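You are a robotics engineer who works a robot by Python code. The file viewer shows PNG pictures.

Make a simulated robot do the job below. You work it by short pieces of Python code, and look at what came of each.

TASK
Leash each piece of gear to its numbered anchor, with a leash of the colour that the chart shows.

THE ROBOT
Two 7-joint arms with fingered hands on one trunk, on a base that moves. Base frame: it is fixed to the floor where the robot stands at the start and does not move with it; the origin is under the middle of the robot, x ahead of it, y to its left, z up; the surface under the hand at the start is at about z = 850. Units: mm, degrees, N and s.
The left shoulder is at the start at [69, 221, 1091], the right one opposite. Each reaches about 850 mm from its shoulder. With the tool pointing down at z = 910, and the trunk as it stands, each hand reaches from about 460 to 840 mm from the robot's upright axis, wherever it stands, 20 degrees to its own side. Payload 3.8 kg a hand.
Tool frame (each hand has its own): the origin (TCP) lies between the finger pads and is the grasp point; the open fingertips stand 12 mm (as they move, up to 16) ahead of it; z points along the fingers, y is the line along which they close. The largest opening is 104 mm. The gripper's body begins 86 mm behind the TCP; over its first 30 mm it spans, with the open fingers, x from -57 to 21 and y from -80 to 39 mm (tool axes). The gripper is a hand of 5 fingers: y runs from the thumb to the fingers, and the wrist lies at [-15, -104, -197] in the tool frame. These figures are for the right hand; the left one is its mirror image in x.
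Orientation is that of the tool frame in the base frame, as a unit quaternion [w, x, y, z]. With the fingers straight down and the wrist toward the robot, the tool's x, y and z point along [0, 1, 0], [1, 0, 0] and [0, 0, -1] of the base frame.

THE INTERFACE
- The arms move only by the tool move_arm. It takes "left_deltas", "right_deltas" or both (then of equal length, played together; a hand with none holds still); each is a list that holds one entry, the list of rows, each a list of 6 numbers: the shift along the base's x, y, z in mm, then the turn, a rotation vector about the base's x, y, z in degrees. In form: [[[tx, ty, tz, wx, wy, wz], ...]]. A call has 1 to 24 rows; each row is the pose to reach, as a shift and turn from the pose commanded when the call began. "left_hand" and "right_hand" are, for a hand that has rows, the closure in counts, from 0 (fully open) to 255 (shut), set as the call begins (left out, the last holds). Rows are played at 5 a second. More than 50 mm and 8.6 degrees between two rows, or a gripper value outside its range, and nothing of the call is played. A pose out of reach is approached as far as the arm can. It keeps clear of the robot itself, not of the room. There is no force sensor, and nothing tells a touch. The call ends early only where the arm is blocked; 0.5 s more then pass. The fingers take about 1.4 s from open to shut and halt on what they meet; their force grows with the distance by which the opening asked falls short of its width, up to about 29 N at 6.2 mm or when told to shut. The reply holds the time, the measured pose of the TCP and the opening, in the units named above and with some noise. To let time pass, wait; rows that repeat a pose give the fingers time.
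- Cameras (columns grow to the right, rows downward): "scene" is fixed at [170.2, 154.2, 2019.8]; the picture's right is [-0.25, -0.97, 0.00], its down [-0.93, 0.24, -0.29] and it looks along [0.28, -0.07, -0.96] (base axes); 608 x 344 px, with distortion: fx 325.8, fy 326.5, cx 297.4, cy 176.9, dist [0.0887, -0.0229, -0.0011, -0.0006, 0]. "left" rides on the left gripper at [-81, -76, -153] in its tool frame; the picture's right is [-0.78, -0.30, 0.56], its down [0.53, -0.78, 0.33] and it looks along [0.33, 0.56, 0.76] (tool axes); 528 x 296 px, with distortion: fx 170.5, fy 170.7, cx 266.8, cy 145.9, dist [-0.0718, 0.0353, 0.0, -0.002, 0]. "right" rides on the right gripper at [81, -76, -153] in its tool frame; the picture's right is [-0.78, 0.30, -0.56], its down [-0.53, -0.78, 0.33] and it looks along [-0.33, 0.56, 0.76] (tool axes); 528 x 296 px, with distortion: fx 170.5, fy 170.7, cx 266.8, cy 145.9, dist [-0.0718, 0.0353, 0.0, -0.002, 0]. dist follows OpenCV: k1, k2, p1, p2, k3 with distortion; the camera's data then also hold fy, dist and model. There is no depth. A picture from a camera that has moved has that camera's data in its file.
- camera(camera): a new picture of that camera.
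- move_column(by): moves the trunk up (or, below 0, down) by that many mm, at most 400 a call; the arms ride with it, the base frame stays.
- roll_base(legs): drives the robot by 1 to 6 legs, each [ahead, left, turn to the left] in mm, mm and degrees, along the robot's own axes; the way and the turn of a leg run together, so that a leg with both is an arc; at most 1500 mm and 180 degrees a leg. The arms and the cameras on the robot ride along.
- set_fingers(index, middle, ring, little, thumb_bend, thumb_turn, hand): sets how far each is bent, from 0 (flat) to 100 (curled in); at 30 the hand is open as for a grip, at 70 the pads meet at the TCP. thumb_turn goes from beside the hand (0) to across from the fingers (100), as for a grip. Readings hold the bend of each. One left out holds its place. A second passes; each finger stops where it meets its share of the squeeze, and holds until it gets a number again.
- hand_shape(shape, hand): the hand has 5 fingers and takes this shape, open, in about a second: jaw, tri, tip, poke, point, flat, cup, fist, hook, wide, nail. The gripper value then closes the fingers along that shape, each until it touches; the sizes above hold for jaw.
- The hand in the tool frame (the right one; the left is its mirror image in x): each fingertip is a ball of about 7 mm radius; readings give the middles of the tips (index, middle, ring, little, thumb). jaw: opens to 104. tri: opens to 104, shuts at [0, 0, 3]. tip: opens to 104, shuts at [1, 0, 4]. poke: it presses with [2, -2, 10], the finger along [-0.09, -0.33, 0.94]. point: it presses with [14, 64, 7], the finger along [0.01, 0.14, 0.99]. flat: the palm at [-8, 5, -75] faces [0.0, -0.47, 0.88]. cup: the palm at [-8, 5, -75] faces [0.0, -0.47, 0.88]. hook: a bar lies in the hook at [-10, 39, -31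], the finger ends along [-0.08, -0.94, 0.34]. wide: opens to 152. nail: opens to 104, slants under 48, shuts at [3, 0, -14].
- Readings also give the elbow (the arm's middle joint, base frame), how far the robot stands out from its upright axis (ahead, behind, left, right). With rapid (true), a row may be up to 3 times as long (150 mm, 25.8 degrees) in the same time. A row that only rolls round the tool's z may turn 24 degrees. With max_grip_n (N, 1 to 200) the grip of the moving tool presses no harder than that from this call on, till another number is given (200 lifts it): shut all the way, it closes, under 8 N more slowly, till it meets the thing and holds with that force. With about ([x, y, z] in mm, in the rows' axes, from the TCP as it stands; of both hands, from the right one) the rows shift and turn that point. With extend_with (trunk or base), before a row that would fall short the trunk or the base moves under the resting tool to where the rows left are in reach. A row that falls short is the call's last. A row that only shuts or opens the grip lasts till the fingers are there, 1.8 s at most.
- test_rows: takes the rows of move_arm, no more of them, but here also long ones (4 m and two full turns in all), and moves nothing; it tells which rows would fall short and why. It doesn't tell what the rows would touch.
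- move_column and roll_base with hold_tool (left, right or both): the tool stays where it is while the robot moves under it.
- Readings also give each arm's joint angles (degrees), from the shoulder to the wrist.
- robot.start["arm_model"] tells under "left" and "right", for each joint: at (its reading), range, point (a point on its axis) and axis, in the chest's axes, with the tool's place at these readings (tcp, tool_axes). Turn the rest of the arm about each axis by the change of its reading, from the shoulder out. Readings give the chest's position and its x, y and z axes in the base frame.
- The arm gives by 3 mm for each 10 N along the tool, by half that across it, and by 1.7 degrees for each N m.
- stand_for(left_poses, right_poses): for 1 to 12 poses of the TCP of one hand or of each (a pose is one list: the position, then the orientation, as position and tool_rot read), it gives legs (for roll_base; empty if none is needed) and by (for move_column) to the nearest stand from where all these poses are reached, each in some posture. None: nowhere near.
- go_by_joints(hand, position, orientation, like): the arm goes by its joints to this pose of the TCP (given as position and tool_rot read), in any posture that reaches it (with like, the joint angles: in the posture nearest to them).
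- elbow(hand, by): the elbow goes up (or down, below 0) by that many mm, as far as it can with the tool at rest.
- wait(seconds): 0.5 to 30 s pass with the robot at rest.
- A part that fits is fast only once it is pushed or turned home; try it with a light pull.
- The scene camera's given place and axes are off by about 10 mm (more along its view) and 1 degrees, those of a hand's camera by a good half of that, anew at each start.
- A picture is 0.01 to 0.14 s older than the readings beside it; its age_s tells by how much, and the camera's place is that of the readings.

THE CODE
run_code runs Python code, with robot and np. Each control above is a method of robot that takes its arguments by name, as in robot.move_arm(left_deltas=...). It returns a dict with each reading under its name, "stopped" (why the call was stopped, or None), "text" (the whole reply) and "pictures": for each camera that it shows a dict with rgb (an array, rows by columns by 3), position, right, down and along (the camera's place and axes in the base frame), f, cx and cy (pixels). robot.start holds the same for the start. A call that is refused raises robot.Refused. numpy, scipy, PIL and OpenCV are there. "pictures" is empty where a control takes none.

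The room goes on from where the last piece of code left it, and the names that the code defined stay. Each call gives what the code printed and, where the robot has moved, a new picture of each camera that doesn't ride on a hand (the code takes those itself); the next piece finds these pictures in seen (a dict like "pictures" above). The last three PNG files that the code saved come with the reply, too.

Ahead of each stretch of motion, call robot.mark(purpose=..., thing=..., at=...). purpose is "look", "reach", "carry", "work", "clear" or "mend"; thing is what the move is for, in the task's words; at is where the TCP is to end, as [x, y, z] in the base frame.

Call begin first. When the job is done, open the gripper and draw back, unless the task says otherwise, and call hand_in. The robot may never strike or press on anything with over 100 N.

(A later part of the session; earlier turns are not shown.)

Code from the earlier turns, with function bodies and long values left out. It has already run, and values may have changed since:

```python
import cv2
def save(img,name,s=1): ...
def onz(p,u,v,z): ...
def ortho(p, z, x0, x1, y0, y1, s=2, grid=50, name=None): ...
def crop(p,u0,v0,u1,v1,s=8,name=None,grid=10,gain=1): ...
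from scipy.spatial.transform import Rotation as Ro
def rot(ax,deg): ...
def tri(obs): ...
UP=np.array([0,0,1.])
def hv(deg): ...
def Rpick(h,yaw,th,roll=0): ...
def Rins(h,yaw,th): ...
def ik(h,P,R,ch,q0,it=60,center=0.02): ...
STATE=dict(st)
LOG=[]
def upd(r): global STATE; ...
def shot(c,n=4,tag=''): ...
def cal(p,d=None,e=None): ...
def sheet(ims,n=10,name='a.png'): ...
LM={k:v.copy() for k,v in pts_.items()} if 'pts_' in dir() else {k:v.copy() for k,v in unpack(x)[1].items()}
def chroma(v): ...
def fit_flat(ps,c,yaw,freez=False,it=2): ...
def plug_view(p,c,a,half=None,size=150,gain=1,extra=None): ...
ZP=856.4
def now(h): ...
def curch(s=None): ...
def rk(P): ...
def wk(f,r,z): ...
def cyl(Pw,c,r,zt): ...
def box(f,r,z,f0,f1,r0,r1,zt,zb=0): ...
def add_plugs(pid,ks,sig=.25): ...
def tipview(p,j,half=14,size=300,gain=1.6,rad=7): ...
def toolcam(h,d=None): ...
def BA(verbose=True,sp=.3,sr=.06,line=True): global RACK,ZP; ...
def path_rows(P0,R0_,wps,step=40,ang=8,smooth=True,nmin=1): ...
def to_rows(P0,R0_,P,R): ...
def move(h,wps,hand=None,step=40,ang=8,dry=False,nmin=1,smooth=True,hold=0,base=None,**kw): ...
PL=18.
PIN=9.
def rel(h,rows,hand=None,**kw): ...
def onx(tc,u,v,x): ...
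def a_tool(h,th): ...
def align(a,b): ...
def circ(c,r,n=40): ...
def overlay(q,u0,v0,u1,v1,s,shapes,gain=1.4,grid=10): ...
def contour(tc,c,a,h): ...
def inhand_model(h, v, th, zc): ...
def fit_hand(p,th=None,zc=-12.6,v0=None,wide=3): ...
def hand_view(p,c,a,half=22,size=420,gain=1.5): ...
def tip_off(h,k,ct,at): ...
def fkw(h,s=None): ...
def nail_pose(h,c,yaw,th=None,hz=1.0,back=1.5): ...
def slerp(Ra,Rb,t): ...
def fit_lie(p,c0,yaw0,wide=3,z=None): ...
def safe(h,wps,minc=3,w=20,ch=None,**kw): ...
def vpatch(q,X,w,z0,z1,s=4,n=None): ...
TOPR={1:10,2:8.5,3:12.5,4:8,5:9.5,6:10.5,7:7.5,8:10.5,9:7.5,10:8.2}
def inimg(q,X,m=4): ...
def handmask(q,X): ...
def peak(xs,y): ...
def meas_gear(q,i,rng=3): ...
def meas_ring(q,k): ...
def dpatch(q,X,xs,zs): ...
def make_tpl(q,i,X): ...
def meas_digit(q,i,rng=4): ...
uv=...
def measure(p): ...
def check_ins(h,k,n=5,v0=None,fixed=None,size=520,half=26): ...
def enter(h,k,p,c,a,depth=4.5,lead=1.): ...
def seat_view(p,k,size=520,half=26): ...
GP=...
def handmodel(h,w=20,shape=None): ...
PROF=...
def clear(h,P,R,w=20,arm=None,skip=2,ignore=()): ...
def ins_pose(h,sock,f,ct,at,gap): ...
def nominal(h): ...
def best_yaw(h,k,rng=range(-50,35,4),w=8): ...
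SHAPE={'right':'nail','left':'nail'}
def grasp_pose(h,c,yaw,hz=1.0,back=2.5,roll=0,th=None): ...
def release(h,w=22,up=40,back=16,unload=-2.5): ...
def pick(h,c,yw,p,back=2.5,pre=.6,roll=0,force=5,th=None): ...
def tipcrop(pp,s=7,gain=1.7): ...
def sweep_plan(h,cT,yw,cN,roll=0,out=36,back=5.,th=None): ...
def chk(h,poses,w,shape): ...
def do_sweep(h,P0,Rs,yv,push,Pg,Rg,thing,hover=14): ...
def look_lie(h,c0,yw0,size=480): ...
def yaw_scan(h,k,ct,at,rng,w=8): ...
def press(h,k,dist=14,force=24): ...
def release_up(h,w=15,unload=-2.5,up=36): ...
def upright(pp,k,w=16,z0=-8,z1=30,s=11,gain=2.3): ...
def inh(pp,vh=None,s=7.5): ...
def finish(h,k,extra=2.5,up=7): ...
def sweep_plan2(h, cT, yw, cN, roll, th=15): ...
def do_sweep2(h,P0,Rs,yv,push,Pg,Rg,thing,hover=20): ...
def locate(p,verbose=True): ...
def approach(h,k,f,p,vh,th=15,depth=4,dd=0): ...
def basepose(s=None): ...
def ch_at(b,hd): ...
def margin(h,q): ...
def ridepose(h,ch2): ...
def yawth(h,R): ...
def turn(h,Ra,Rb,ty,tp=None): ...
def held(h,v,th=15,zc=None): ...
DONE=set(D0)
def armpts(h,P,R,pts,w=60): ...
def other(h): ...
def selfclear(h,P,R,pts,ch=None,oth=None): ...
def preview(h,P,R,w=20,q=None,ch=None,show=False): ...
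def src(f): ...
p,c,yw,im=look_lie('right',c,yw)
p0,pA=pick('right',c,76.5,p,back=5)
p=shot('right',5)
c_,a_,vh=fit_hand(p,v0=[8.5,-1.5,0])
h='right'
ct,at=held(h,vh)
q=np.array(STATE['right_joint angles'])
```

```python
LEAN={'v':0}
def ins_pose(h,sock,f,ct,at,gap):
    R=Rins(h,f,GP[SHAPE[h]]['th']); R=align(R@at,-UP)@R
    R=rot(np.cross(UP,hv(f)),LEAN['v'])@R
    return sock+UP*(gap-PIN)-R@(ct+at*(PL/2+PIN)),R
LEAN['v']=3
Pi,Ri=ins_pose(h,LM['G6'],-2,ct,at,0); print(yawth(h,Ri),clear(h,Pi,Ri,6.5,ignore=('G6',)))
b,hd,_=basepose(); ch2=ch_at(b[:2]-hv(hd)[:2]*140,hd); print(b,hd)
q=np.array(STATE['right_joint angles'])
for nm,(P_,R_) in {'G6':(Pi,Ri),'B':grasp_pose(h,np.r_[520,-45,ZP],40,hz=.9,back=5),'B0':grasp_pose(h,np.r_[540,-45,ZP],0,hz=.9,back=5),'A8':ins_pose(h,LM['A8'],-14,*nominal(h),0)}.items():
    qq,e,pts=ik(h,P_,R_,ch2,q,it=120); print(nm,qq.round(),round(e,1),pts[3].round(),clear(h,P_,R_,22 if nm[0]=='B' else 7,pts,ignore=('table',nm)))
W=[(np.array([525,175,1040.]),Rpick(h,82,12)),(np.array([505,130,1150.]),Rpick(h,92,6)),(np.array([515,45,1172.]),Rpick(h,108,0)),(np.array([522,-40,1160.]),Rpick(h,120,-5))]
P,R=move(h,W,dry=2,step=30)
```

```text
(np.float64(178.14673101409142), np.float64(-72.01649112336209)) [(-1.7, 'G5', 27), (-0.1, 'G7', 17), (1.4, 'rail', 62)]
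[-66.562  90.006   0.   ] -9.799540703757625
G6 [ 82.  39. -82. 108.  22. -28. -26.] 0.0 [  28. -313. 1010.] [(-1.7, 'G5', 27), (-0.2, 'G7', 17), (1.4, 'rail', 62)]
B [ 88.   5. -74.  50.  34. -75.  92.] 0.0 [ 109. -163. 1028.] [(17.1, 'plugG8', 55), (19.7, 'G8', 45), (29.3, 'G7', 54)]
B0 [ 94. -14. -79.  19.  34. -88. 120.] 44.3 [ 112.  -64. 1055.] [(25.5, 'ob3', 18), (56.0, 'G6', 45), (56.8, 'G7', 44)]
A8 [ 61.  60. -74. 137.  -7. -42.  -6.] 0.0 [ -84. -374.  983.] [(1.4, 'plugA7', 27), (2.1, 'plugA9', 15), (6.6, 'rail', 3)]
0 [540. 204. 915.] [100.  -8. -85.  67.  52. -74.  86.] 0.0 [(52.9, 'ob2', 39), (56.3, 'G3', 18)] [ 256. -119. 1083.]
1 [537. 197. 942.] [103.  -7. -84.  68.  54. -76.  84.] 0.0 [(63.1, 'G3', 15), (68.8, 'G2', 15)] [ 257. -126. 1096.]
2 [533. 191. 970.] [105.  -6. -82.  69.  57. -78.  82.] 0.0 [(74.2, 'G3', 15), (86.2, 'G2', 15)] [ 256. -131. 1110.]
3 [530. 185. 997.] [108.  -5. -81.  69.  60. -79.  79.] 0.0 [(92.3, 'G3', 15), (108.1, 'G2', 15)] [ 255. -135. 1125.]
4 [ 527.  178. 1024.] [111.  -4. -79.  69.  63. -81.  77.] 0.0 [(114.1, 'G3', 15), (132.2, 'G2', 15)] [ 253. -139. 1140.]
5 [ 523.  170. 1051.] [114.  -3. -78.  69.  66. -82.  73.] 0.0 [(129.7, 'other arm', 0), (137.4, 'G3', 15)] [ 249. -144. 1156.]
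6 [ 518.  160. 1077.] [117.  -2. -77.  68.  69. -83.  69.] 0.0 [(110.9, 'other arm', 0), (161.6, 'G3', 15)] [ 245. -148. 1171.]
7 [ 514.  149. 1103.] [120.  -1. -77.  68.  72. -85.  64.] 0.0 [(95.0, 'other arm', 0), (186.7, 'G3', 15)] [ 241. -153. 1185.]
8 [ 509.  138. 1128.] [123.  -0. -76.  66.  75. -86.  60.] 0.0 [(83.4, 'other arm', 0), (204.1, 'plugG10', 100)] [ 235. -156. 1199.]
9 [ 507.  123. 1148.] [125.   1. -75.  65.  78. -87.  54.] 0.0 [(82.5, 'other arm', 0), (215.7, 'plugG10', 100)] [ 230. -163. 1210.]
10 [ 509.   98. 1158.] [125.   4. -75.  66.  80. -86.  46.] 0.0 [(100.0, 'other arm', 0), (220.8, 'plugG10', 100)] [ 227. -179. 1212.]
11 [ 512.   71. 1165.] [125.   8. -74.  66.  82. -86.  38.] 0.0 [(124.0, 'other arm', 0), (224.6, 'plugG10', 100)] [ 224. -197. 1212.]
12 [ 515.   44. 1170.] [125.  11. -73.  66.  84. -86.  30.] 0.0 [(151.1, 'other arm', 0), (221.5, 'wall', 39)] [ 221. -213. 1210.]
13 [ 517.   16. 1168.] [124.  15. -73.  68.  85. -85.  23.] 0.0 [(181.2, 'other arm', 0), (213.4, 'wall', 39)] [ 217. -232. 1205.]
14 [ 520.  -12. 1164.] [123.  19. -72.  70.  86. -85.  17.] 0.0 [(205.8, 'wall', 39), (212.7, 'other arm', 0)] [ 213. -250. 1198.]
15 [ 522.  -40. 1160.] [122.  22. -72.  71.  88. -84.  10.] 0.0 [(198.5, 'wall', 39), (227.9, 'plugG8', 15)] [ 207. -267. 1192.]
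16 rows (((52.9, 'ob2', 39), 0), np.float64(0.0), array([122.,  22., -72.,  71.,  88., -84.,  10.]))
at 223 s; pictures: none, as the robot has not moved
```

```python
robot.mark(purpose='carry',thing='blue leash',at=[522,-40,1150])
W=[(np.array([525,175,1040.]),Rpick(h,82,12)),(np.array([503,132,1150.]),Rpick(h,92,6)),(np.array([503,118,1170.]),Rpick(h,97,4)),(np.array([515,40,1172.]),Rpick(h,110,0)),(np.array([524,-25,1164.]),Rpick(h,118,-4)),(np.array([526,-38,1150.]),Rpick(h,121,-5))]
r=safe(h,W,step=24)
p=shot(h,2); ps=shot('scene',3)
print(fit_hand(p,v0=vh)[2])
sheet([cv2.resize(p['rgb'],None,fx=2,fy=2,interpolation=cv2.INTER_CUBIC),crop(ps,230,110,400,250,4.2,gain=1.2)],2)
```

```text
preview 20 (48.8, 'ob2', 39) 0 0.0 [121.  22. -72.  71.  88. -83.   9.]
right at [ 525.2  -38.2 1150.3] err [-0.8 -0.2  0.3] [-0.2  0.2 -0.2] w 6.5 q [121, 22, -74, 70, 89, -82, 9] t 227.6
["right joints allow a turn about the tool's z of: [110.0, -50.0]"]
[ 7.673 -2.066 -2.175]
at 228 s; pictures: scene
```

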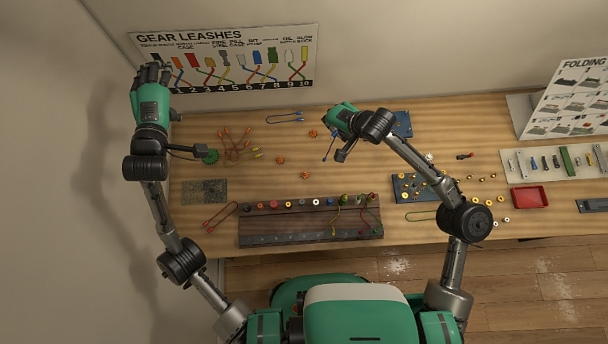

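```python
p=shot(h,3); ps=shot('scene',4)
save(p['rgb'],'b.png',2)
crop(ps,280,110,390,220,7,name='c.png',gain=1.2)
import os; print(os.getcwd())
```

```text
/workdir/runs/start0
at 230 s; pictures: b.png, c.png
```

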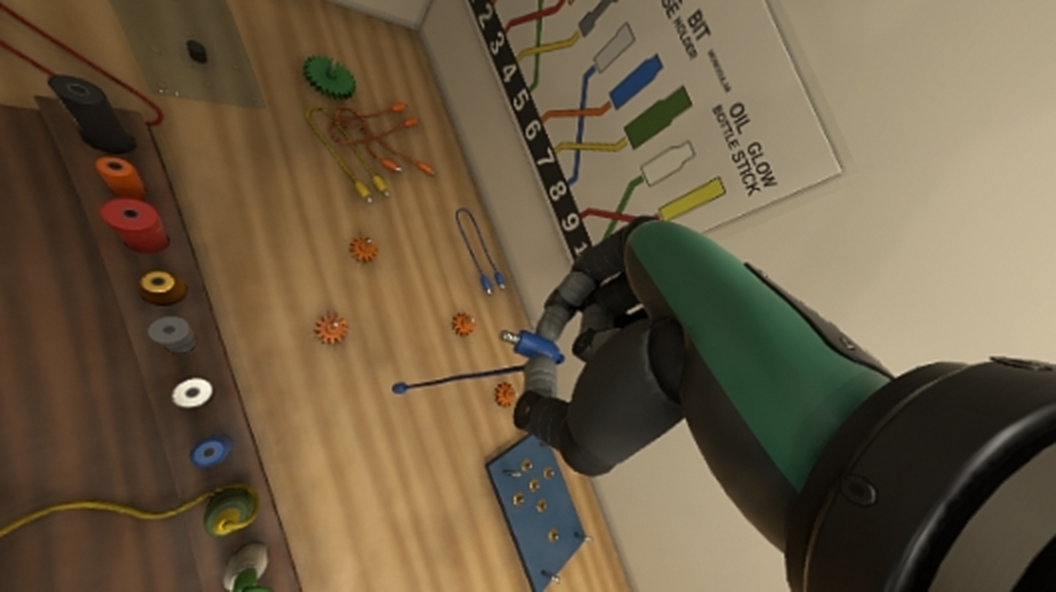

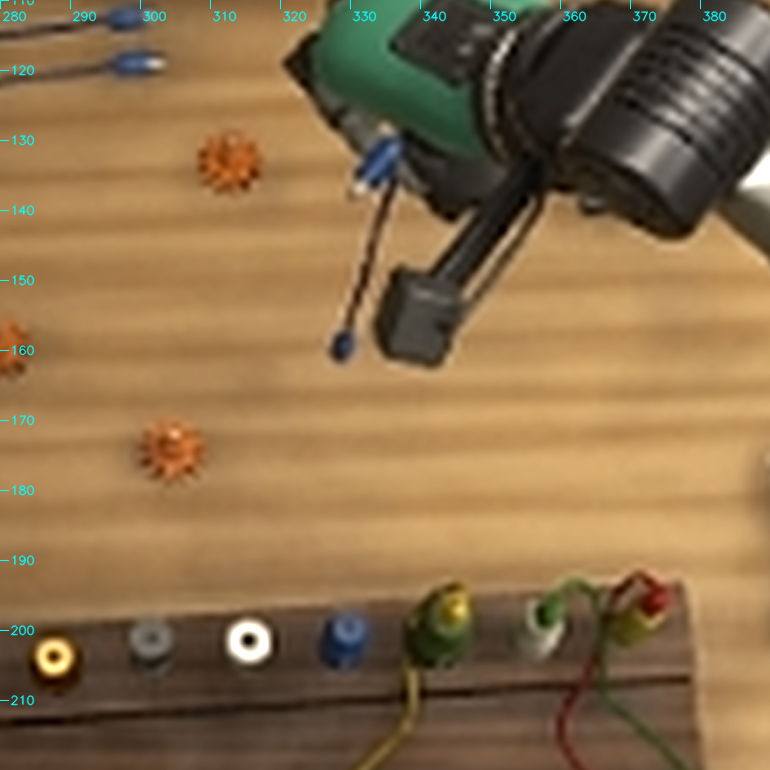

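```python
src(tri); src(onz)
def blob(p,uv,r=6,col='blue'):
    u,v=map(int,uv); G=np.stack(np.meshgrid(np.arange(u-r,u+r+1),np.arange(v-r,v+r+1)),-1).reshape(-1,2)
    ch=chroma(p['rgb'][G[:,1],G[:,0]]); d=np.linalg.norm(ch-np.median(ch,0),axis=1); w=np.clip(d-.5*d.max(),0,None); return (G*w[:,None]).sum(0)/w.sum()
for i in range(4):
    p=shot(h,1); uv=blob(p,(200,194),8); print(uv.round(1),onz(cal(p),uv,912).round(1))
print(tri([cal(p),cal(ps)],[uv,blob(ps,(329,159),4)]))
```

```text
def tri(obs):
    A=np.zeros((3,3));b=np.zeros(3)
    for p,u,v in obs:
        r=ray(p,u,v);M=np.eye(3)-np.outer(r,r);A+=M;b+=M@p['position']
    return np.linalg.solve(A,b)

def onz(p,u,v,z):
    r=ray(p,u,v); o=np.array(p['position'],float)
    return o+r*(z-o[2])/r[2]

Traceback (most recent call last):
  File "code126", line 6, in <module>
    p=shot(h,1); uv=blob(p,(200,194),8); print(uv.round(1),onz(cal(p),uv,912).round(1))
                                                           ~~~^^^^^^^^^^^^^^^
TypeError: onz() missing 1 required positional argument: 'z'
at 230 s; pictures: none, as the robot has not moved
```

```python
for i in range(4):
    p=shot(h,1); uv=blob(p,(200,194),8); print(uv.round(1),onz(cal(p),*uv,912).round(1))
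ps=shot('scene',1)
print(tri([(cal(p),*uv),(cal(ps),*blob(ps,(329,159),4))]))
```

```text
[199.9 193.8] [529.6 -42.5 912. ]
[199.9 193.8] [529.6 -42.5 912. ]
[199.9 193.8] [529.7 -42.5 912. ]
[199.9 193.8] [529.6 -42.5 912. ]
[521.447 -38.512 942.51 ]
at 230 s; pictures: none, as the robot has not moved
```

```python
p=shot(h,5); vh=fit_hand(p,v0=vh)[2]; print(vh); ct,at=held(h,vh)
LEAN['v']=3; F=-2
Ph,Rh=ins_pose(h,LM['G6'],F,ct,at,PIN+36); P_,R_=now(h); d=np.array([-.77,-.64,0])
W=[(P_-UP*38,turn(h,R_,Rh,.1,.02)),(P_-UP*52+d*28,turn(h,R_,Rh,.25,.06)),(P_-UP*78+d*62,turn(h,R_,Rh,.45,.18)),(np.array([452,-62,1040.]),turn(h,R_,Rh,.7,.45)),(np.array([425,-5,1012.]),turn(h,R_,Rh,.92,.78)),(Ph+UP*18+[2,-8,0],turn(h,R_,Rh,1,.96)),(Ph,Rh)]
P,R=move(h,W,dry=2,step=18,ang=7)
```

```text
[ 7.672 -2.078 -2.139]
0 [ 525.  -38. 1133.] [119.  24. -74.  74.  88. -81.   8.] 0.0 [(195.4, 'wall', 39), (206.4, 'plugG8', 15)] [ 208. -276. 1181.]
1 [ 523.  -40. 1117.] [117.  26. -74.  76.  88. -79.   6.] 0.0 [(192.6, 'plugG8', 15), (197.2, 'wall', 39)] [ 207. -284. 1172.]
2 [ 516.  -47. 1107.] [115.  28. -73.  80.  89. -79.   2.] 0.0 [(180.3, 'plugG8', 15), (199.4, 'G8', 15)] [ 202. -297. 1163.]
3 [ 504.  -56. 1098.] [114.  32. -72.  85.  90. -78.  -2.] 0.0 [(169.4, 'plugG8', 15), (186.4, 'plugG9', 15)] [ 194. -311. 1154.]
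4 [ 494.  -65. 1088.] [112.  36. -71.  90.  90. -76.  -6.] 0.0 [(158.0, 'plugG8', 15), (171.9, 'plugG9', 15)] [ 183. -327. 1145.]
5 [ 483.  -72. 1078.] [110.  39. -71.  95.  89. -75. -10.] 0.0 [(147.3, 'plugG8', 15), (157.7, 'plugG10', 15)] [ 173. -341. 1136.]
6 [ 474.  -74. 1068.] [108.  42. -71. 101.  88. -72. -14.] 0.0 [(136.0, 'plugG8', 15), (143.9, 'plugG10', 15)] [ 162. -353. 1128.]
7 [ 466.  -71. 1058.] [107.  45. -71. 107.  85. -69. -16.] 0.0 [(123.4, 'plugG8', 14), (132.2, 'plugG10', 15)] [ 152. -363. 1120.]
8 [ 459.  -66. 1049.] [105.  48. -71. 112.  81. -66. -19.] 0.0 [(110.4, 'plugG8', 14), (119.9, 'plugG9', 15)] [ 143. -372. 1112.]
9 [ 452.  -59. 1040.] [103.  50. -71. 117.  77. -62. -21.] 0.0 [(97.4, 'plugG8', 14), (108.5, 'plugG9', 15)] [ 135. -378. 1105.]
10 [ 445.  -47. 1032.] [101.  52. -71. 123.  71. -58. -20.] 0.0 [(83.6, 'plugG8', 14), (98.7, 'plugG9', 15)] [ 128. -383. 1097.]
11 [ 438.  -32. 1026.] [ 99.  53. -72. 127.  64. -55. -20.] 0.0 [(70.4, 'plugG8', 15), (91.6, 'plugG9', 15)] [ 125. -385. 1089.]
12 [ 431.  -18. 1019.] [ 96.  53. -73. 131.  56. -51. -19.] 0.0 [(58.7, 'plugG8', 15), (81.3, 'G8', 15)] [ 122. -387. 1079.]
13 [ 425.   -4. 1011.] [ 93.  53. -74. 134.  47. -49. -18.] 0.0 [(49.5, 'plugG8', 15), (72.2, 'G8', 15)] [ 121. -387. 1068.]
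14 [ 420.   11. 1004.] [ 89.  52. -75. 136.  38. -48. -16.] 0.0 [(43.5, 'plugG8', 17), (64.6, 'G8', 15)] [ 124. -383. 1055.]
15 [416.  25. 995.] [ 85.  51. -76. 138.  29. -47. -14.] 0.0 [(40.9, 'plugG8', 17), (59.4, 'G8', 15)] [ 127. -379. 1040.]
16 [412.  37. 985.] [ 81.  49. -76. 139.  19. -46. -13.] 0.0 [(41.1, 'plugG8', 18), (47.4, 'plugA9', 62)] [ 128. -374. 1022.]
17 [410.  46. 971.] [ 76.  48. -77. 138.  11. -46. -12.] 0.0 [(31.8, 'G5', 3), (35.9, 'rail', 62)] [ 127. -367. 1004.]
18 rows (((31.8, 'G5', 3), 17), np.float64(0.0), array([ 76.,  48., -77., 138.,  11., -46., -12.]))
at 230 s; pictures: none, as the robot has not moved
```

```python
robot.mark(purpose='carry',thing='blue leash plug to the pill case',at=Ph.round(0).tolist())
r=safe(h,W,step=16,ang=7)
p,c_,a_,v_,im=check_ins(h,'G6',v0=vh,size=500,half=40)
print(STATE['right_elbow'])
ps=shot('scene',4)
sheet([im,cv2.resize(p['rgb'],None,fx=1.7,fy=1.7,interpolation=cv2.INTER_CUBIC)],2,'d.png')
ortho(ps,ZP,330,650,-200,150,s=2,name='o.png');
```

```text
preview 19 (31.8, 'G5', 3) 18 0.0 [ 76.  48. -77. 138.  11. -46. -13.]
right at [411.5  46.2 972.1] err [1.3 0.4 1.1] [0.1 0.1 0.3] w 6.5 q [82, 48, -82, 138, 10, -45, -8] t 234.5
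["right joints allow a turn about the tool's z of: [150.0, -240.0]"]
locate ['G1', 'G2', 'G3', 'G5', 'G7'] rms 0.24 shift [0.  0.6 0.4] prior [ 0.7  1.  -0.8]
G6 fit [ 7.4 -2.3 -0.6] tip-sock: depth 1.6 left 0.4 up 37.7 lean depth -2.1 left 2.7
[131.0, -371.5, 1021.7]
at 236 s; pictures: scene, d.png, o.png
```

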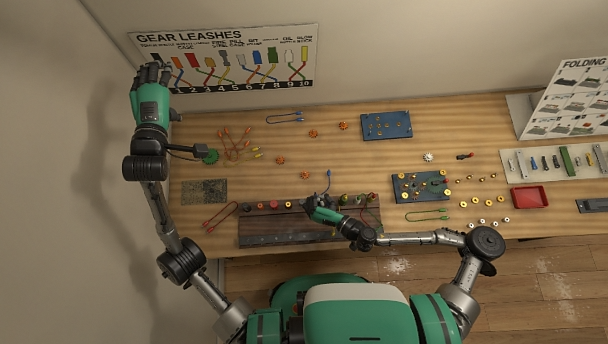

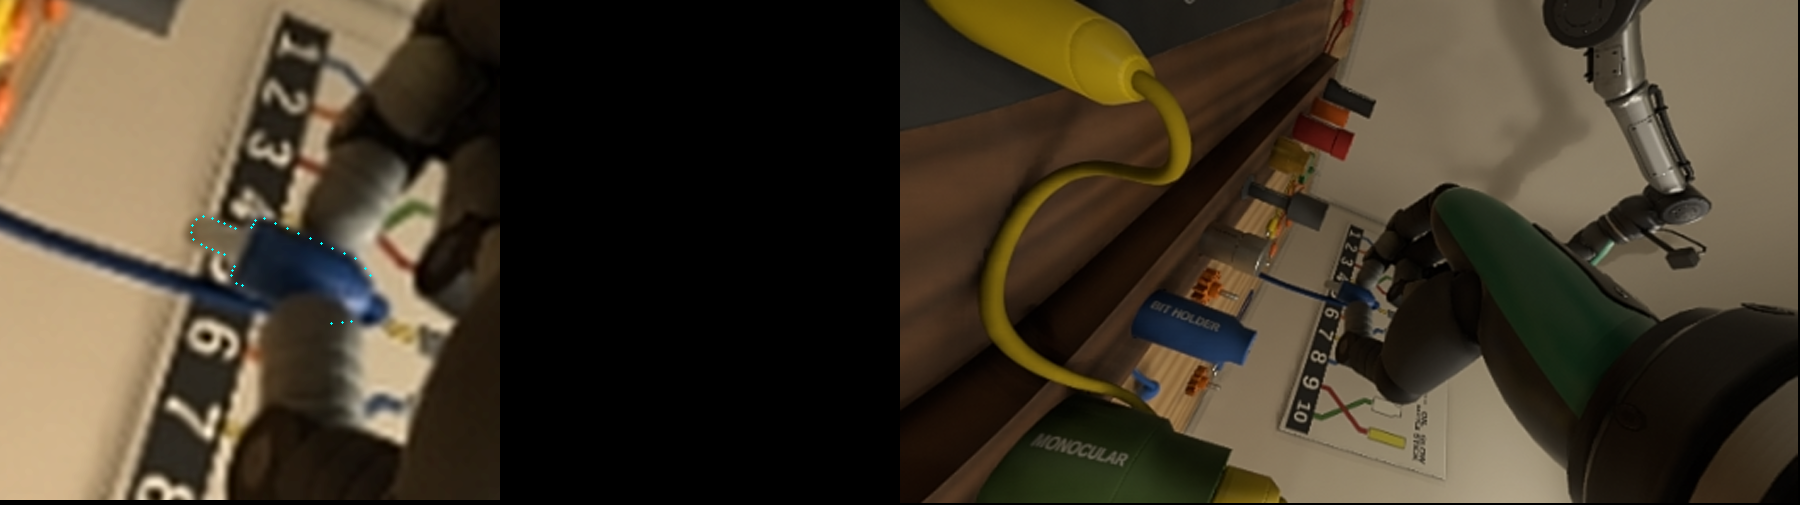

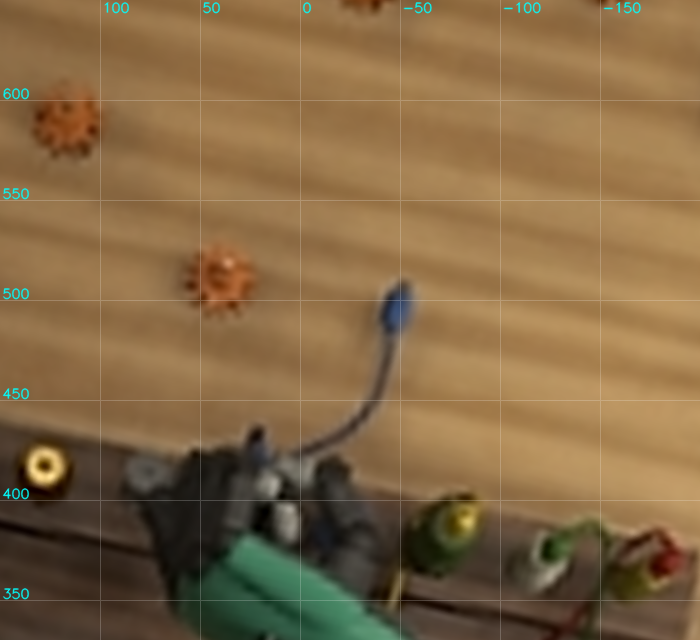

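```python
vh=.5*(vh+v_)
p,vh,ok=approach(h,'G6',F,p,vh); print(ok,STATE['right_elbow'])
```

```text
right at [409.9  46.2 936.9] err [-0.1  0.5 -2. ] [ 0.   0.1 -0.2] w 6.5 q [77, 48, -84, 137, 3, -44, -7] t 239.5
["right joints allow a turn about the tool's z of: [150.0, -210.0]"]
locate ['G1', 'G3', 'G4', 'G6'] rms 0.18 shift [-0.1 -0.3  1.6] prior [0.6 0.6 0.3]
G6 fit [ 8.3 -2.7 -2.2] tip-sock: depth -1.2 left -0.3 up 2.8 lean depth -3.1 left 0.6
fit change 1.1 held [  7.6  -2.1 -11.7] offset [ 0.1 -0.1  3.2]
right at [409.1  45.3 932.2] moved [-0.8 -0.9 -4.7] [ 0.1 -0.1  0. ] w 6.4 tips [3.4, 9.1, -13.3] [2.2, -12.8, -15.1] t 240.8
locate ['G1', 'G2', 'G3', 'G6'] rms 0.33 shift [0.2 0.8 0.4] prior [ 0.2  1.3 -0.7]
[409.3  46.1 932.6]
True [126.9, -368.5, 996.2]
at 241 s; pictures: scene, a.png
```

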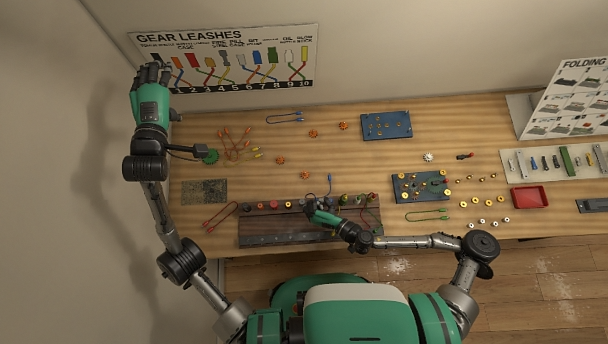

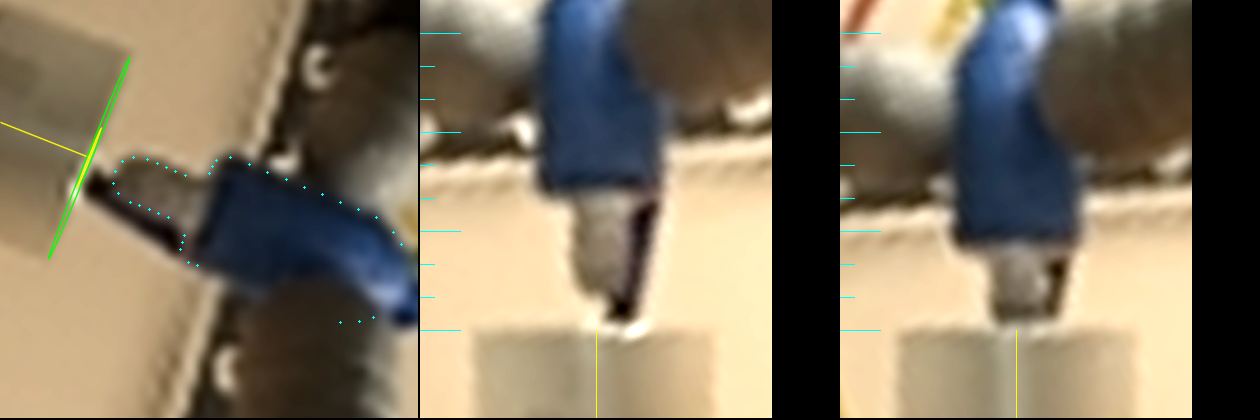

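```python
p=press(h,'G6',dist=13.5,force=24)
print(STATE['right_grip_width'])
sheet([upright(p,'G6'),seat_view(p,'G6',418),cv2.resize(p['rgb'],None,fx=1.4,fy=1.4)],3)
```

```text
right at [408.4  45.3 922.8] moved [-0.6  0.  -9.4] [-0.5 -0.3 -0. ] w 5.1 tips [3.6, 8.4, -13.5] [-0.5, -11.9, -15.8] t 242.3
locate ['G1', 'G2', 'G3'] rms 0.45 shift [0.2 1.6 0.9] prior [0.1 1.6 0. ]
[408.7  47.  923.8]
5.1
at 242 s; pictures: scene
```

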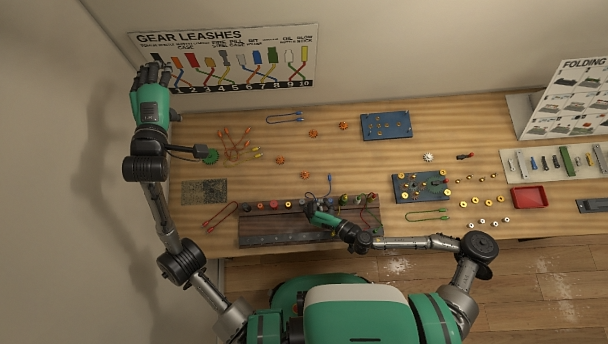

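```python
sheet([upright(p,'G6'),seat_view(p,'G6',418)],2); save(p['rgb'],'b.png',2)
```

```text
at 242 s; pictures: a.png, b.png
```

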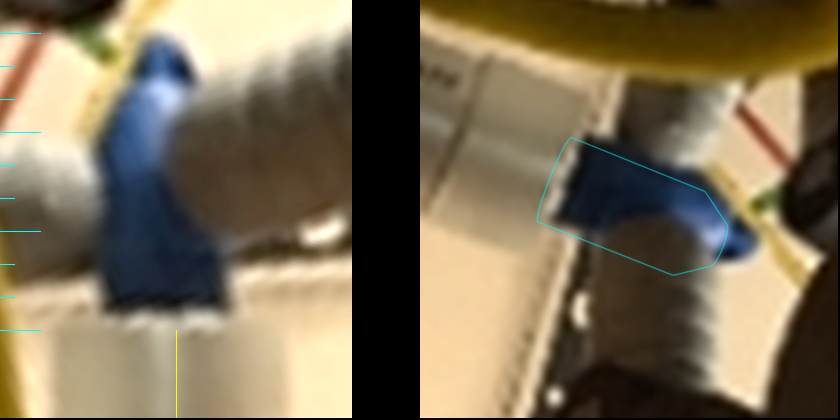

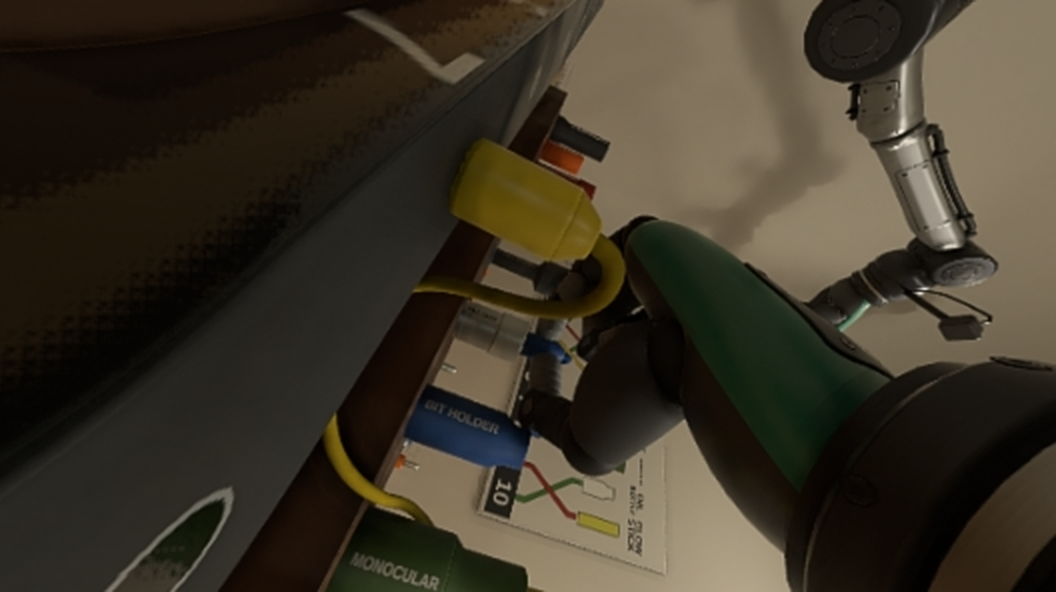

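```python
r=rel(h,[[0,0,-1],[0,0,2.5],[0,0,5.5],[0,0,8.5]])
p=shot(h,5); print(locate(p)[0]); print(STATE['right_grip_width'])
sheet([upright(p,'G6'),seat_view(p,'G6',418)],2); save(p['rgb'],'b.png',2)
```

```text
right at [409.1  43.6 925.3] moved [ 0.6 -1.8  2.5] [-0.1  0.3  0. ] w 4.3 tips [4.5, 7.5, -12.7] [3.1, -11.7, -16.0] t 243.7
locate ['G1', 'G2', 'G3', 'G6'] rms 0.47 shift [ 1.7  2.5 -0. ] prior [ 1.2  1.1 -0. ]
[410.75   46.079 925.283]
4.3
at 244 s; pictures: scene, a.png, b.png
```

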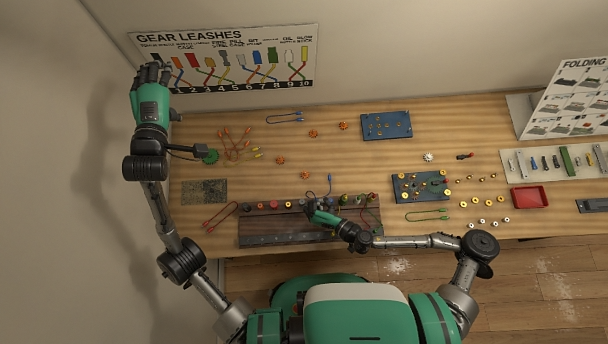

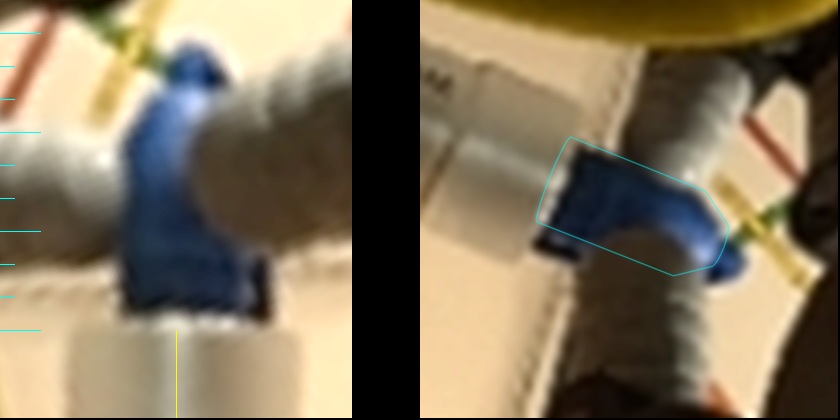

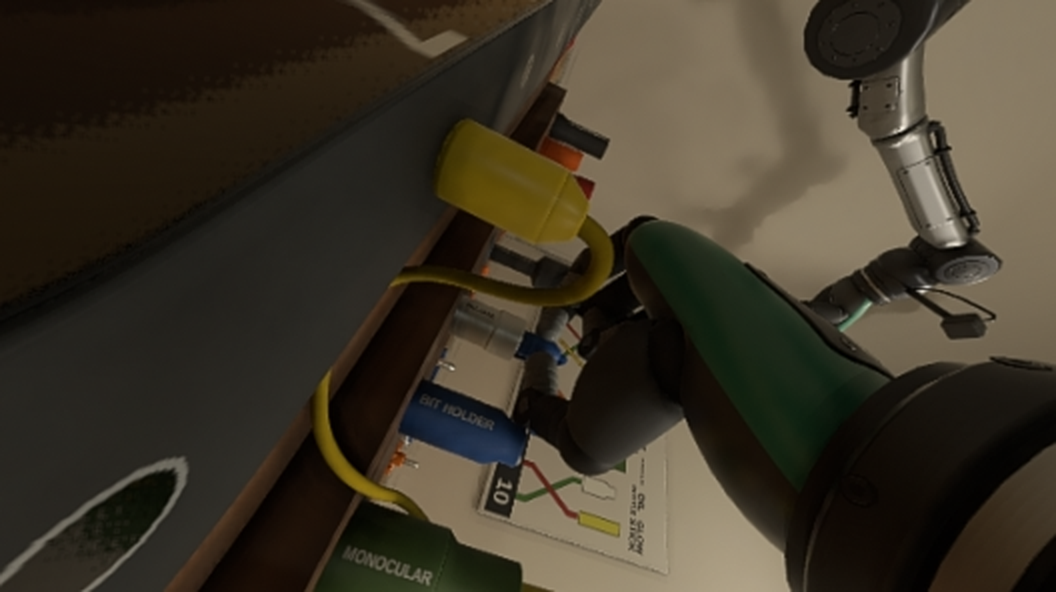

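```python
DONE.add('G6'); LEAN['v']=0
ps=shot('scene',6)
cB,yB=fit_flat([cal(ps)],np.array([497,-47,ZP]),-12)[:2]; print(cB,yB)
for th in (15,10,5):
  for y_ in (-15,-5,5):
    Pg,Rg=grasp_pose(h,np.r_[497,-45,ZP],y_,hz=.9,back=5,th=th); qq,e,pts=ik(h,Pg,Rg,curch(),np.array([90,0,-80,60,40,-75,110.]),it=100)
    print(th,y_,qq.round(),round(e,1),pts[3].round(),clear(h,Pg,Rg,22,pts,ignore=('table',)))
ortho(ps,ZP,400,560,-130,60,s=4,name='o.png');
```

```text
[493.229 -57.468 856.63 ] 54.93616755341027
15 -15 [ 108.    2. -109.   70.   78. -106.  166.] 0.0 [ 254. -173. 1112.] [(21.5, 'G8', 42), (23.0, 'G7', 43), (23.3, 'shelf', 40)]
15 -5 [ 106.    7. -106.   78.   71. -105.  160.] 0.0 [ 251. -196. 1105.] [(18.1, 'G7', 44), (19.6, 'plugG6', 45), (23.9, 'G8', 42)]
15 5 [ 104.   11. -102.   85.   62. -104.  152.] 0.0 [ 246. -220. 1094.] [(13.5, 'G7', 45), (20.9, 'plugG6', 54), (21.9, 'G8', 43)]
10 -15 [ 109.    0. -111.   66.   84. -105.  161.] 0.0 [ 255. -164. 1117.] [(25.4, 'ob3', 18), (26.7, 'G8', 42), (27.2, 'shelf', 40)]
10 -5 [ 109.    4. -109.   73.   77. -104.  155.] 0.0 [ 252. -185. 1116.] [(26.6, 'G7', 44), (27.9, 'ob3', 17), (28.3, 'plugG6', 45)]
10 5 [ 108.    9. -106.   80.   70. -102.  149.] 0.0 [ 249. -207. 1111.] [(23.3, 'G7', 45), (28.3, 'plugG6', 45), (29.2, 'G8', 43)]
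5 -15 [ 109.   -2. -112.   61.   88. -106.  155.] 0.0 [ 255. -156. 1116.] [(25.5, 'ob3', 17), (30.2, 'shelf', 39), (32.6, 'G8', 42)]
5 -5 [ 110.    2. -111.   69.   82. -104.  150.] 0.0 [ 254. -174. 1120.] [(27.6, 'ob3', 17), (34.4, 'shelf', 38), (35.3, 'G8', 42)]
5 5 [ 109.    6. -109.   76.   76. -102.  144.] 0.0 [ 251. -194. 1119.] [(31.6, 'ob3', 17), (32.1, 'G7', 44), (35.3, 'plugG6', 45)]
at 244 s; pictures: o.png
```

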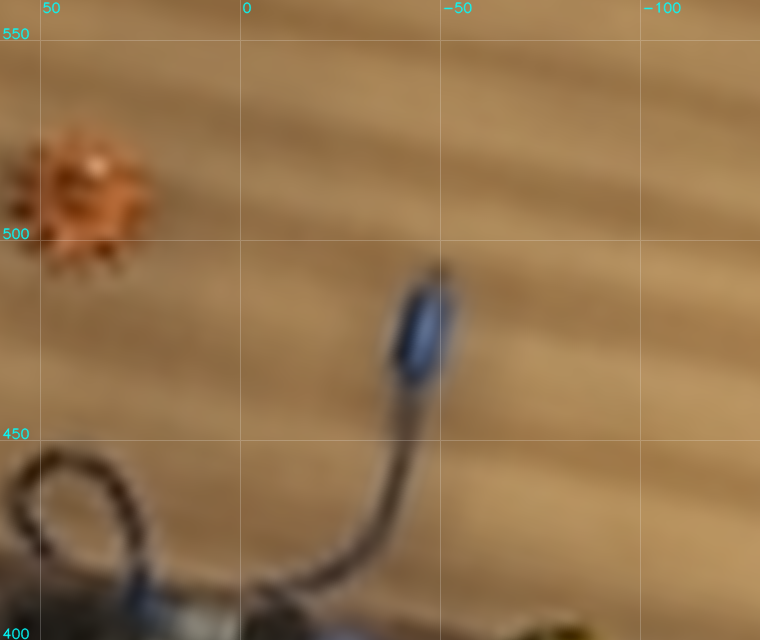

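```python
cB,yB=fit_flat([cal(ps)],np.array([479,-45,ZP]),-14)[:2]; print(cB,yB)
for th in (15,10,6):
    Pg,Rg=grasp_pose(h,cB,yB,hz=.9,back=5,th=th); qq,e,pts=ik(h,Pg,Rg,curch(),np.array([90,0,-80,60,40,-75,110.]),it=100)
    print(th,qq.round(),round(e,1),pts[3].round(),clear(h,Pg,Rg,26,pts,ignore=('table',)))
r=release_up(h,w=15,up=40)
p=shot(h,5); locate(p); ps=shot('scene',6)
sheet([upright(p,'G6'),seat_view(p,'G6',418),ortho(ps,ZP,400,560,-130,60,s=2.6)],3)
```

```text
[482.116 -32.936 856.63 ] -11.769894123567171
15 [ 110.    3. -110.   76.   79. -105.  167.] 0.0 [ 253. -176. 1120.] [(5.7, 'G7', 43), (6.3, 'plugG6', 45), (8.2, 'G8', 42)]
10 [ 111.    1. -112.   72.   85. -104.  162.] 0.0 [ 254. -168. 1126.] [(13.2, 'G8', 42), (13.3, 'G7', 43), (13.3, 'shelf', 40)]
6 [ 111.   -0. -113.   68.   88. -105.  158.] 0.0 [ 254. -161. 1126.] [(14.9, 'shelf', 39), (17.9, 'G8', 42), (19.2, 'G7', 43)]
right at [401.3  43.7 965.6] moved [-7.8  0.1 40.3] [-0.1  0.   0. ] w 15.9 tips [2.7, 15.5, -14.4] [3.0, -16.4, -15.7] t 245.9
locate ['G1', 'G2', 'G3', 'G5', 'G6', 'A6', 'G7'] rms 0.43 shift [-0.5  0.4  0.3] prior [ 0.3  0.9 -0.9]
at 246 s; pictures: scene, a.png
```

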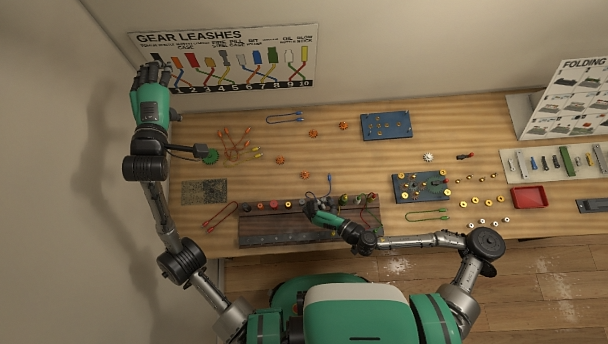

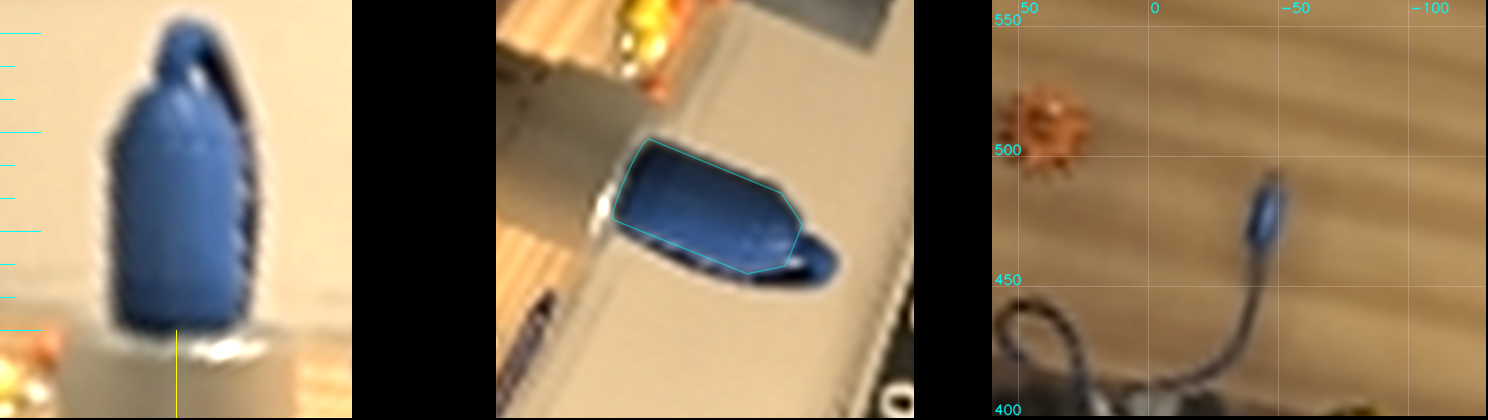

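```python
THB=12
Pg,Rg=grasp_pose(h,cB,yB,hz=.9,back=5,th=THB); P_,R_=now(h); print(yawth(h,R_))
W=[(P_+[12,-8,30],turn(h,R_,Rg,.04,.2)),(np.array([445,10,1010.]),turn(h,R_,Rg,.2,.6)),(np.array([480,-15,1000.]),turn(h,R_,Rg,.45,.85)),(np.array([495,-30,970.]),turn(h,R_,Rg,.7,.92)),(Pg+[8,0,85],turn(h,R_,Rg,.9,.96)),(Pg+[2,0,55],Rg)]
P,R=move(h,W,dry=2,step=35,ang=8.4)
```

```text
(np.float64(177.74959321873558), np.float64(-72.01686708517722))
0 [407.  40. 979.] [ 87.  46. -80. 138.  23. -53.  -9.] 0.0 [(39.2, 'plugG6', 2), (42.5, 'G5', 3)] [ 145. -366. 1037.]
1 [412.  36. 990.] [ 91.  44. -77. 135.  37. -58.  -9.] 0.0 [(50.1, 'plugG8', 15), (51.1, 'plugG6', 2)] [ 158. -358. 1055.]
2 [418.  32. 997.] [ 93.  41. -74. 132.  44. -63.  -6.] 0.0 [(53.3, 'plugG8', 15), (59.6, 'plugG6', 2)] [ 168. -349. 1063.]
3 [ 423.   28. 1000.] [ 95.  39. -73. 128.  48. -67.  -2.] 0.0 [(55.0, 'plugG8', 15), (65.9, 'plugG6', 2)] [ 177. -341. 1068.]
4 [ 429.   23. 1003.] [ 96.  37. -71. 124.  53. -71.   2.] 0.0 [(57.2, 'plugG8', 15), (72.5, 'plugG6', 2)] [ 184. -334. 1073.]
5 [ 435.   18. 1005.] [ 97.  35. -70. 120.  57. -74.   6.] 0.0 [(60.2, 'plugG8', 15), (78.2, 'G8', 15)] [ 191. -326. 1079.]
6 [ 440.   14. 1008.] [ 99.  33. -70. 115.  62. -77.   9.] 0.0 [(63.9, 'plugG8', 15), (82.3, 'G8', 15)] [ 197. -320. 1086.]
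7 [ 446.    9. 1009.] [100.  32. -70. 111.  65. -79.  13.] 0.0 [(67.0, 'plugG8', 15), (85.4, 'G8', 15)] [ 201. -314. 1091.]
8 [ 452.    5. 1008.] [101.  31. -71. 110.  64. -80.  21.] 0.0 [(67.3, 'plugG8', 15), (85.2, 'G8', 15)] [ 202. -313. 1094.]
9 [ 457.    1. 1007.] [101.  31. -72. 109.  63. -81.  29.] 0.0 [(67.9, 'plugG8', 15), (85.0, 'G8', 15)] [ 203. -311. 1097.]
10 [ 463.   -3. 1005.] [102.  31. -73. 107.  63. -82.  36.] 0.0 [(69.3, 'plugG8', 15), (85.4, 'G8', 15)] [ 204. -309. 1100.]
11 [ 468.   -7. 1003.] [103.  30. -74. 105.  62. -83.  43.] 0.0 [(71.4, 'plugG8', 15), (86.6, 'G8', 15)] [ 205. -307. 1103.]
12 [ 474.  -11. 1002.] [104.  30. -75. 104.  63. -85.  50.] 0.0 [(74.3, 'plugG8', 15), (88.4, 'G8', 15)] [ 207. -305. 1107.]
13 [ 479.  -14. 1000.] [105.  29. -76. 102.  63. -86.  57.] 0.0 [(77.3, 'plugG8', 15), (90.2, 'G8', 15)] [ 208. -302. 1110.]
14 [482. -17. 995.] [106.  28. -78. 101.  62. -88.  66.] 0.0 [(78.5, 'plugG8', 15), (89.2, 'G7', 15)] [ 210. -298. 1115.]
15 [485. -20. 990.] [107.  27. -80. 101.  61. -90.  75.] 0.0 [(79.7, 'plugG8', 15), (86.6, 'G7', 15)] [ 213. -293. 1121.]
16 [487. -22. 985.] [109.  26. -83.  99.  60. -93.  83.] 0.0 [(81.9, 'plugG8', 15), (84.9, 'G7', 15)] [ 216. -286. 1127.]
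17 [490. -25. 980.] [110.  24. -85.  98.  61. -95.  91.] 0.0 [(84.1, 'G7', 15), (84.4, 'plugG8', 15)] [ 220. -278. 1132.]
18 [492. -28. 975.] [112.  22. -88.  96.  62. -97.  99.] 0.0 [(84.5, 'G7', 15), (85.5, 'plugG6', 15)] [ 223. -269. 1138.]
19 [494. -30. 969.] [113.  20. -90.  93.  63. -99. 107.] 0.0 [(84.6, 'G7', 15), (85.5, 'plugG6', 15)] [ 227. -260. 1144.]
20 [493. -31. 961.] [ 114.   18.  -93.   91.   65. -102.  115.] 0.0 [(79.3, 'plugG8', 38), (82.1, 'G7', 15)] [ 230. -248. 1149.]
21 [491. -31. 952.] [ 115.   15.  -96.   89.   68. -104.  124.] 0.0 [(68.2, 'plugG8', 38), (74.0, 'G8', 38)] [ 234. -236. 1153.]
22 [489. -32. 943.] [ 116.   13.  -99.   86.   71. -105.  131.] 0.0 [(58.4, 'plugG8', 38), (62.7, 'G8', 38)] [ 237. -224. 1156.]
23 [487. -32. 933.] [ 116.   10. -101.   83.   75. -106.  139.] 0.0 [(50.3, 'plugG8', 38), (52.4, 'G8', 38)] [ 240. -211. 1158.]
24 [485. -32. 923.] [ 117.    7. -104.   80.   79. -107.  147.] 0.0 [(43.1, 'G8', 38), (44.6, 'plugG8', 38)] [ 243. -199. 1158.]
25 [482. -32. 910.] [ 116.    5. -106.   77.   82. -108.  154.] 0.0 [(34.1, 'plugG8', 42), (34.3, 'G8', 37)] [ 246. -186. 1155.]
26 [480. -32. 898.] [ 116.    2. -109.   74.   86. -108.  162.] 0.0 [(23.2, 'G8', 40), (23.3, 'plugG8', 42)] [ 249. -174. 1151.]
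27 rows (((23.2, 'G8', 40), 26), np.float64(0.0), array([ 116.,    2., -109.,   74.,   86., -108.,  162.]))
at 246 s; pictures: none, as the robot has not moved
```

```python
def go(h,wps,n=None,hand=None,step=35,ang=8.4,minc=3,w=26,base=None,**kw):
    P0,R0_=base or now(h); P,R=path_rows(P0,R0_,wps,step,ang)
    if n: P,R=P[:n],R[:n]
    (c,i),e,q=preview(h,P,R,w=w); print('preview',len(P),c,i,e,q); assert e<1.5 and c[0]>minc,'preview failed'
    k=int(np.ceil(len(P)/24)); Pa,Ra=P0,R0_
    for ix in np.array_split(np.arange(len(P)),k):
        a={h+'_deltas':[to_rows(Pa,Ra,P[ix],R[ix])]}
        if hand is not None: a[h+'_hand']=hand
        r=upd(robot.move_arm(**a,**kw)); Pa,Ra=P[ix[-1]],R[ix[-1]]
        if r['stopped']: break
    Pn,Rn=now(h)
    print(h,'at',Pn.round(1),'err',(Pn-P[-1]).round(1),np.degrees(Ro.from_matrix(Rn@R[-1].T).as_rotvec()).round(1),'w',r[h+'_grip_width'],'q',np.round(r[h+'_joint angles']).astype(int).tolist(),'elbow',r[h+'_elbow'],'t',r['time'])
    return r
robot.mark(purpose='reach',thing='free plug of the blue leash',at=Pg.round(0).tolist())
r=go(h,W,n=24,hand=200)
p,c,yw,im=look_lie(h,cB,yB); sheet([im,cv2.resize(p['rgb'],None,fx=1.6,fy=1.6)],2)
```

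```text
preview 24 (40.6, 'plugG6', 2) 0 0.0 [ 116.   10. -101.   83.   75. -106.  139.]
right at [486.5 -29.1 933.6] err [-0.2  3.   0.4] [-0.  -0.2 -0.3] w 22.1 q [111, 10, -96, 83, 69, -110, 138] elbow [246.7, -213.1, 1134.7] t 251.2
lie [483.  -32.6 856.6] -10.9 was [482.1 -32.9 856.6] -11.8
at 251 s; pictures: scene, a.png
```

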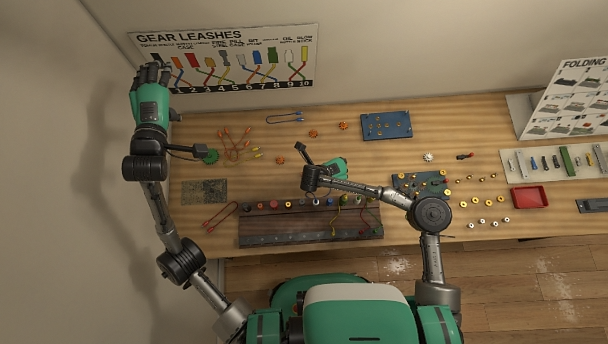

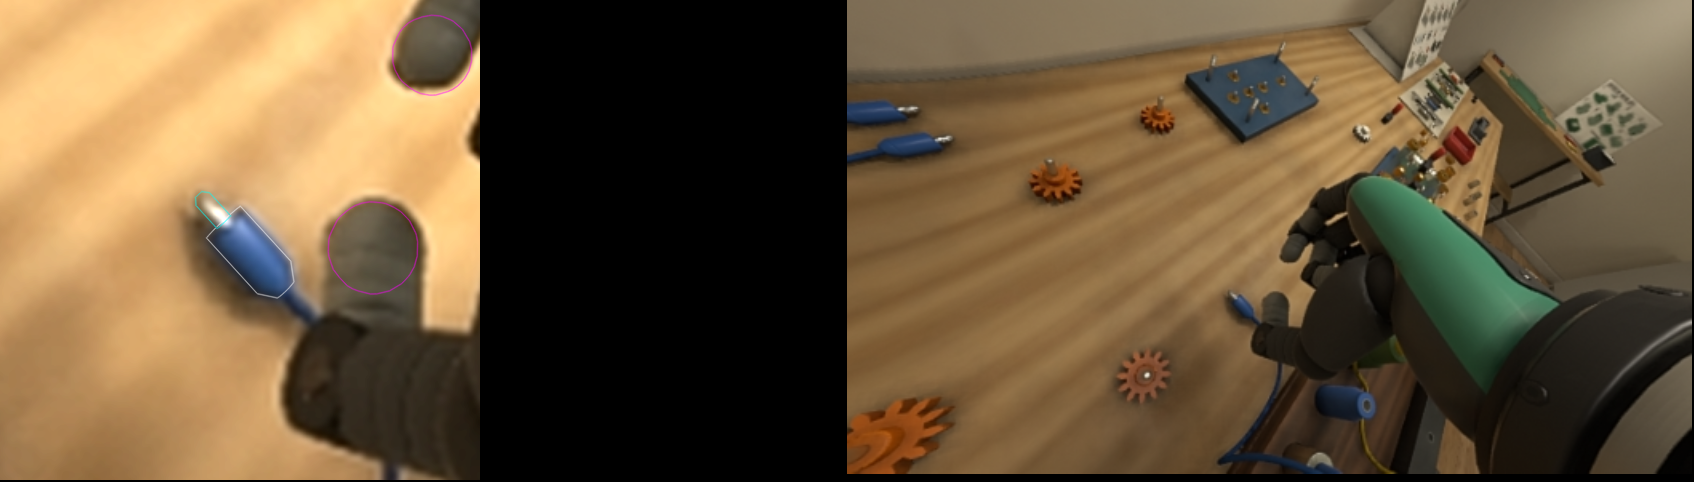

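```python
Pg,Rg=grasp_pose(h,c,yw,hz=.9,back=5,th=THB); P_,R_=now(h)
W=[(Pg+[5,0,58],turn(h,R_,Rg,.85,.85)),(Pg+[2,0,36],Rg),(Pg+UP*15,Rg)]
r=go(h,W,step=14,ang=7)
p,c,yw,im=look_lie(h,c,yw); sheet([im],1)
```

```text
preview 6 (14.1, 'table', 15) 5 0.0 [ 112.    2. -111.   74.   83. -105.  163.]
right at [479.6 -32.7 857.9] err [ 1.2 -0.6  0.2] [0.  0.3 0.2] w 22.1 q [107, 3, -105, 73, 76, -109, 162] elbow [252.2, -178.0, 1113.8] t 252.9
lie [483.8 -34.1 856.6] -4.7 was [483.  -32.6 856.6] -10.9
at 253 s; pictures: scene, a.png
```

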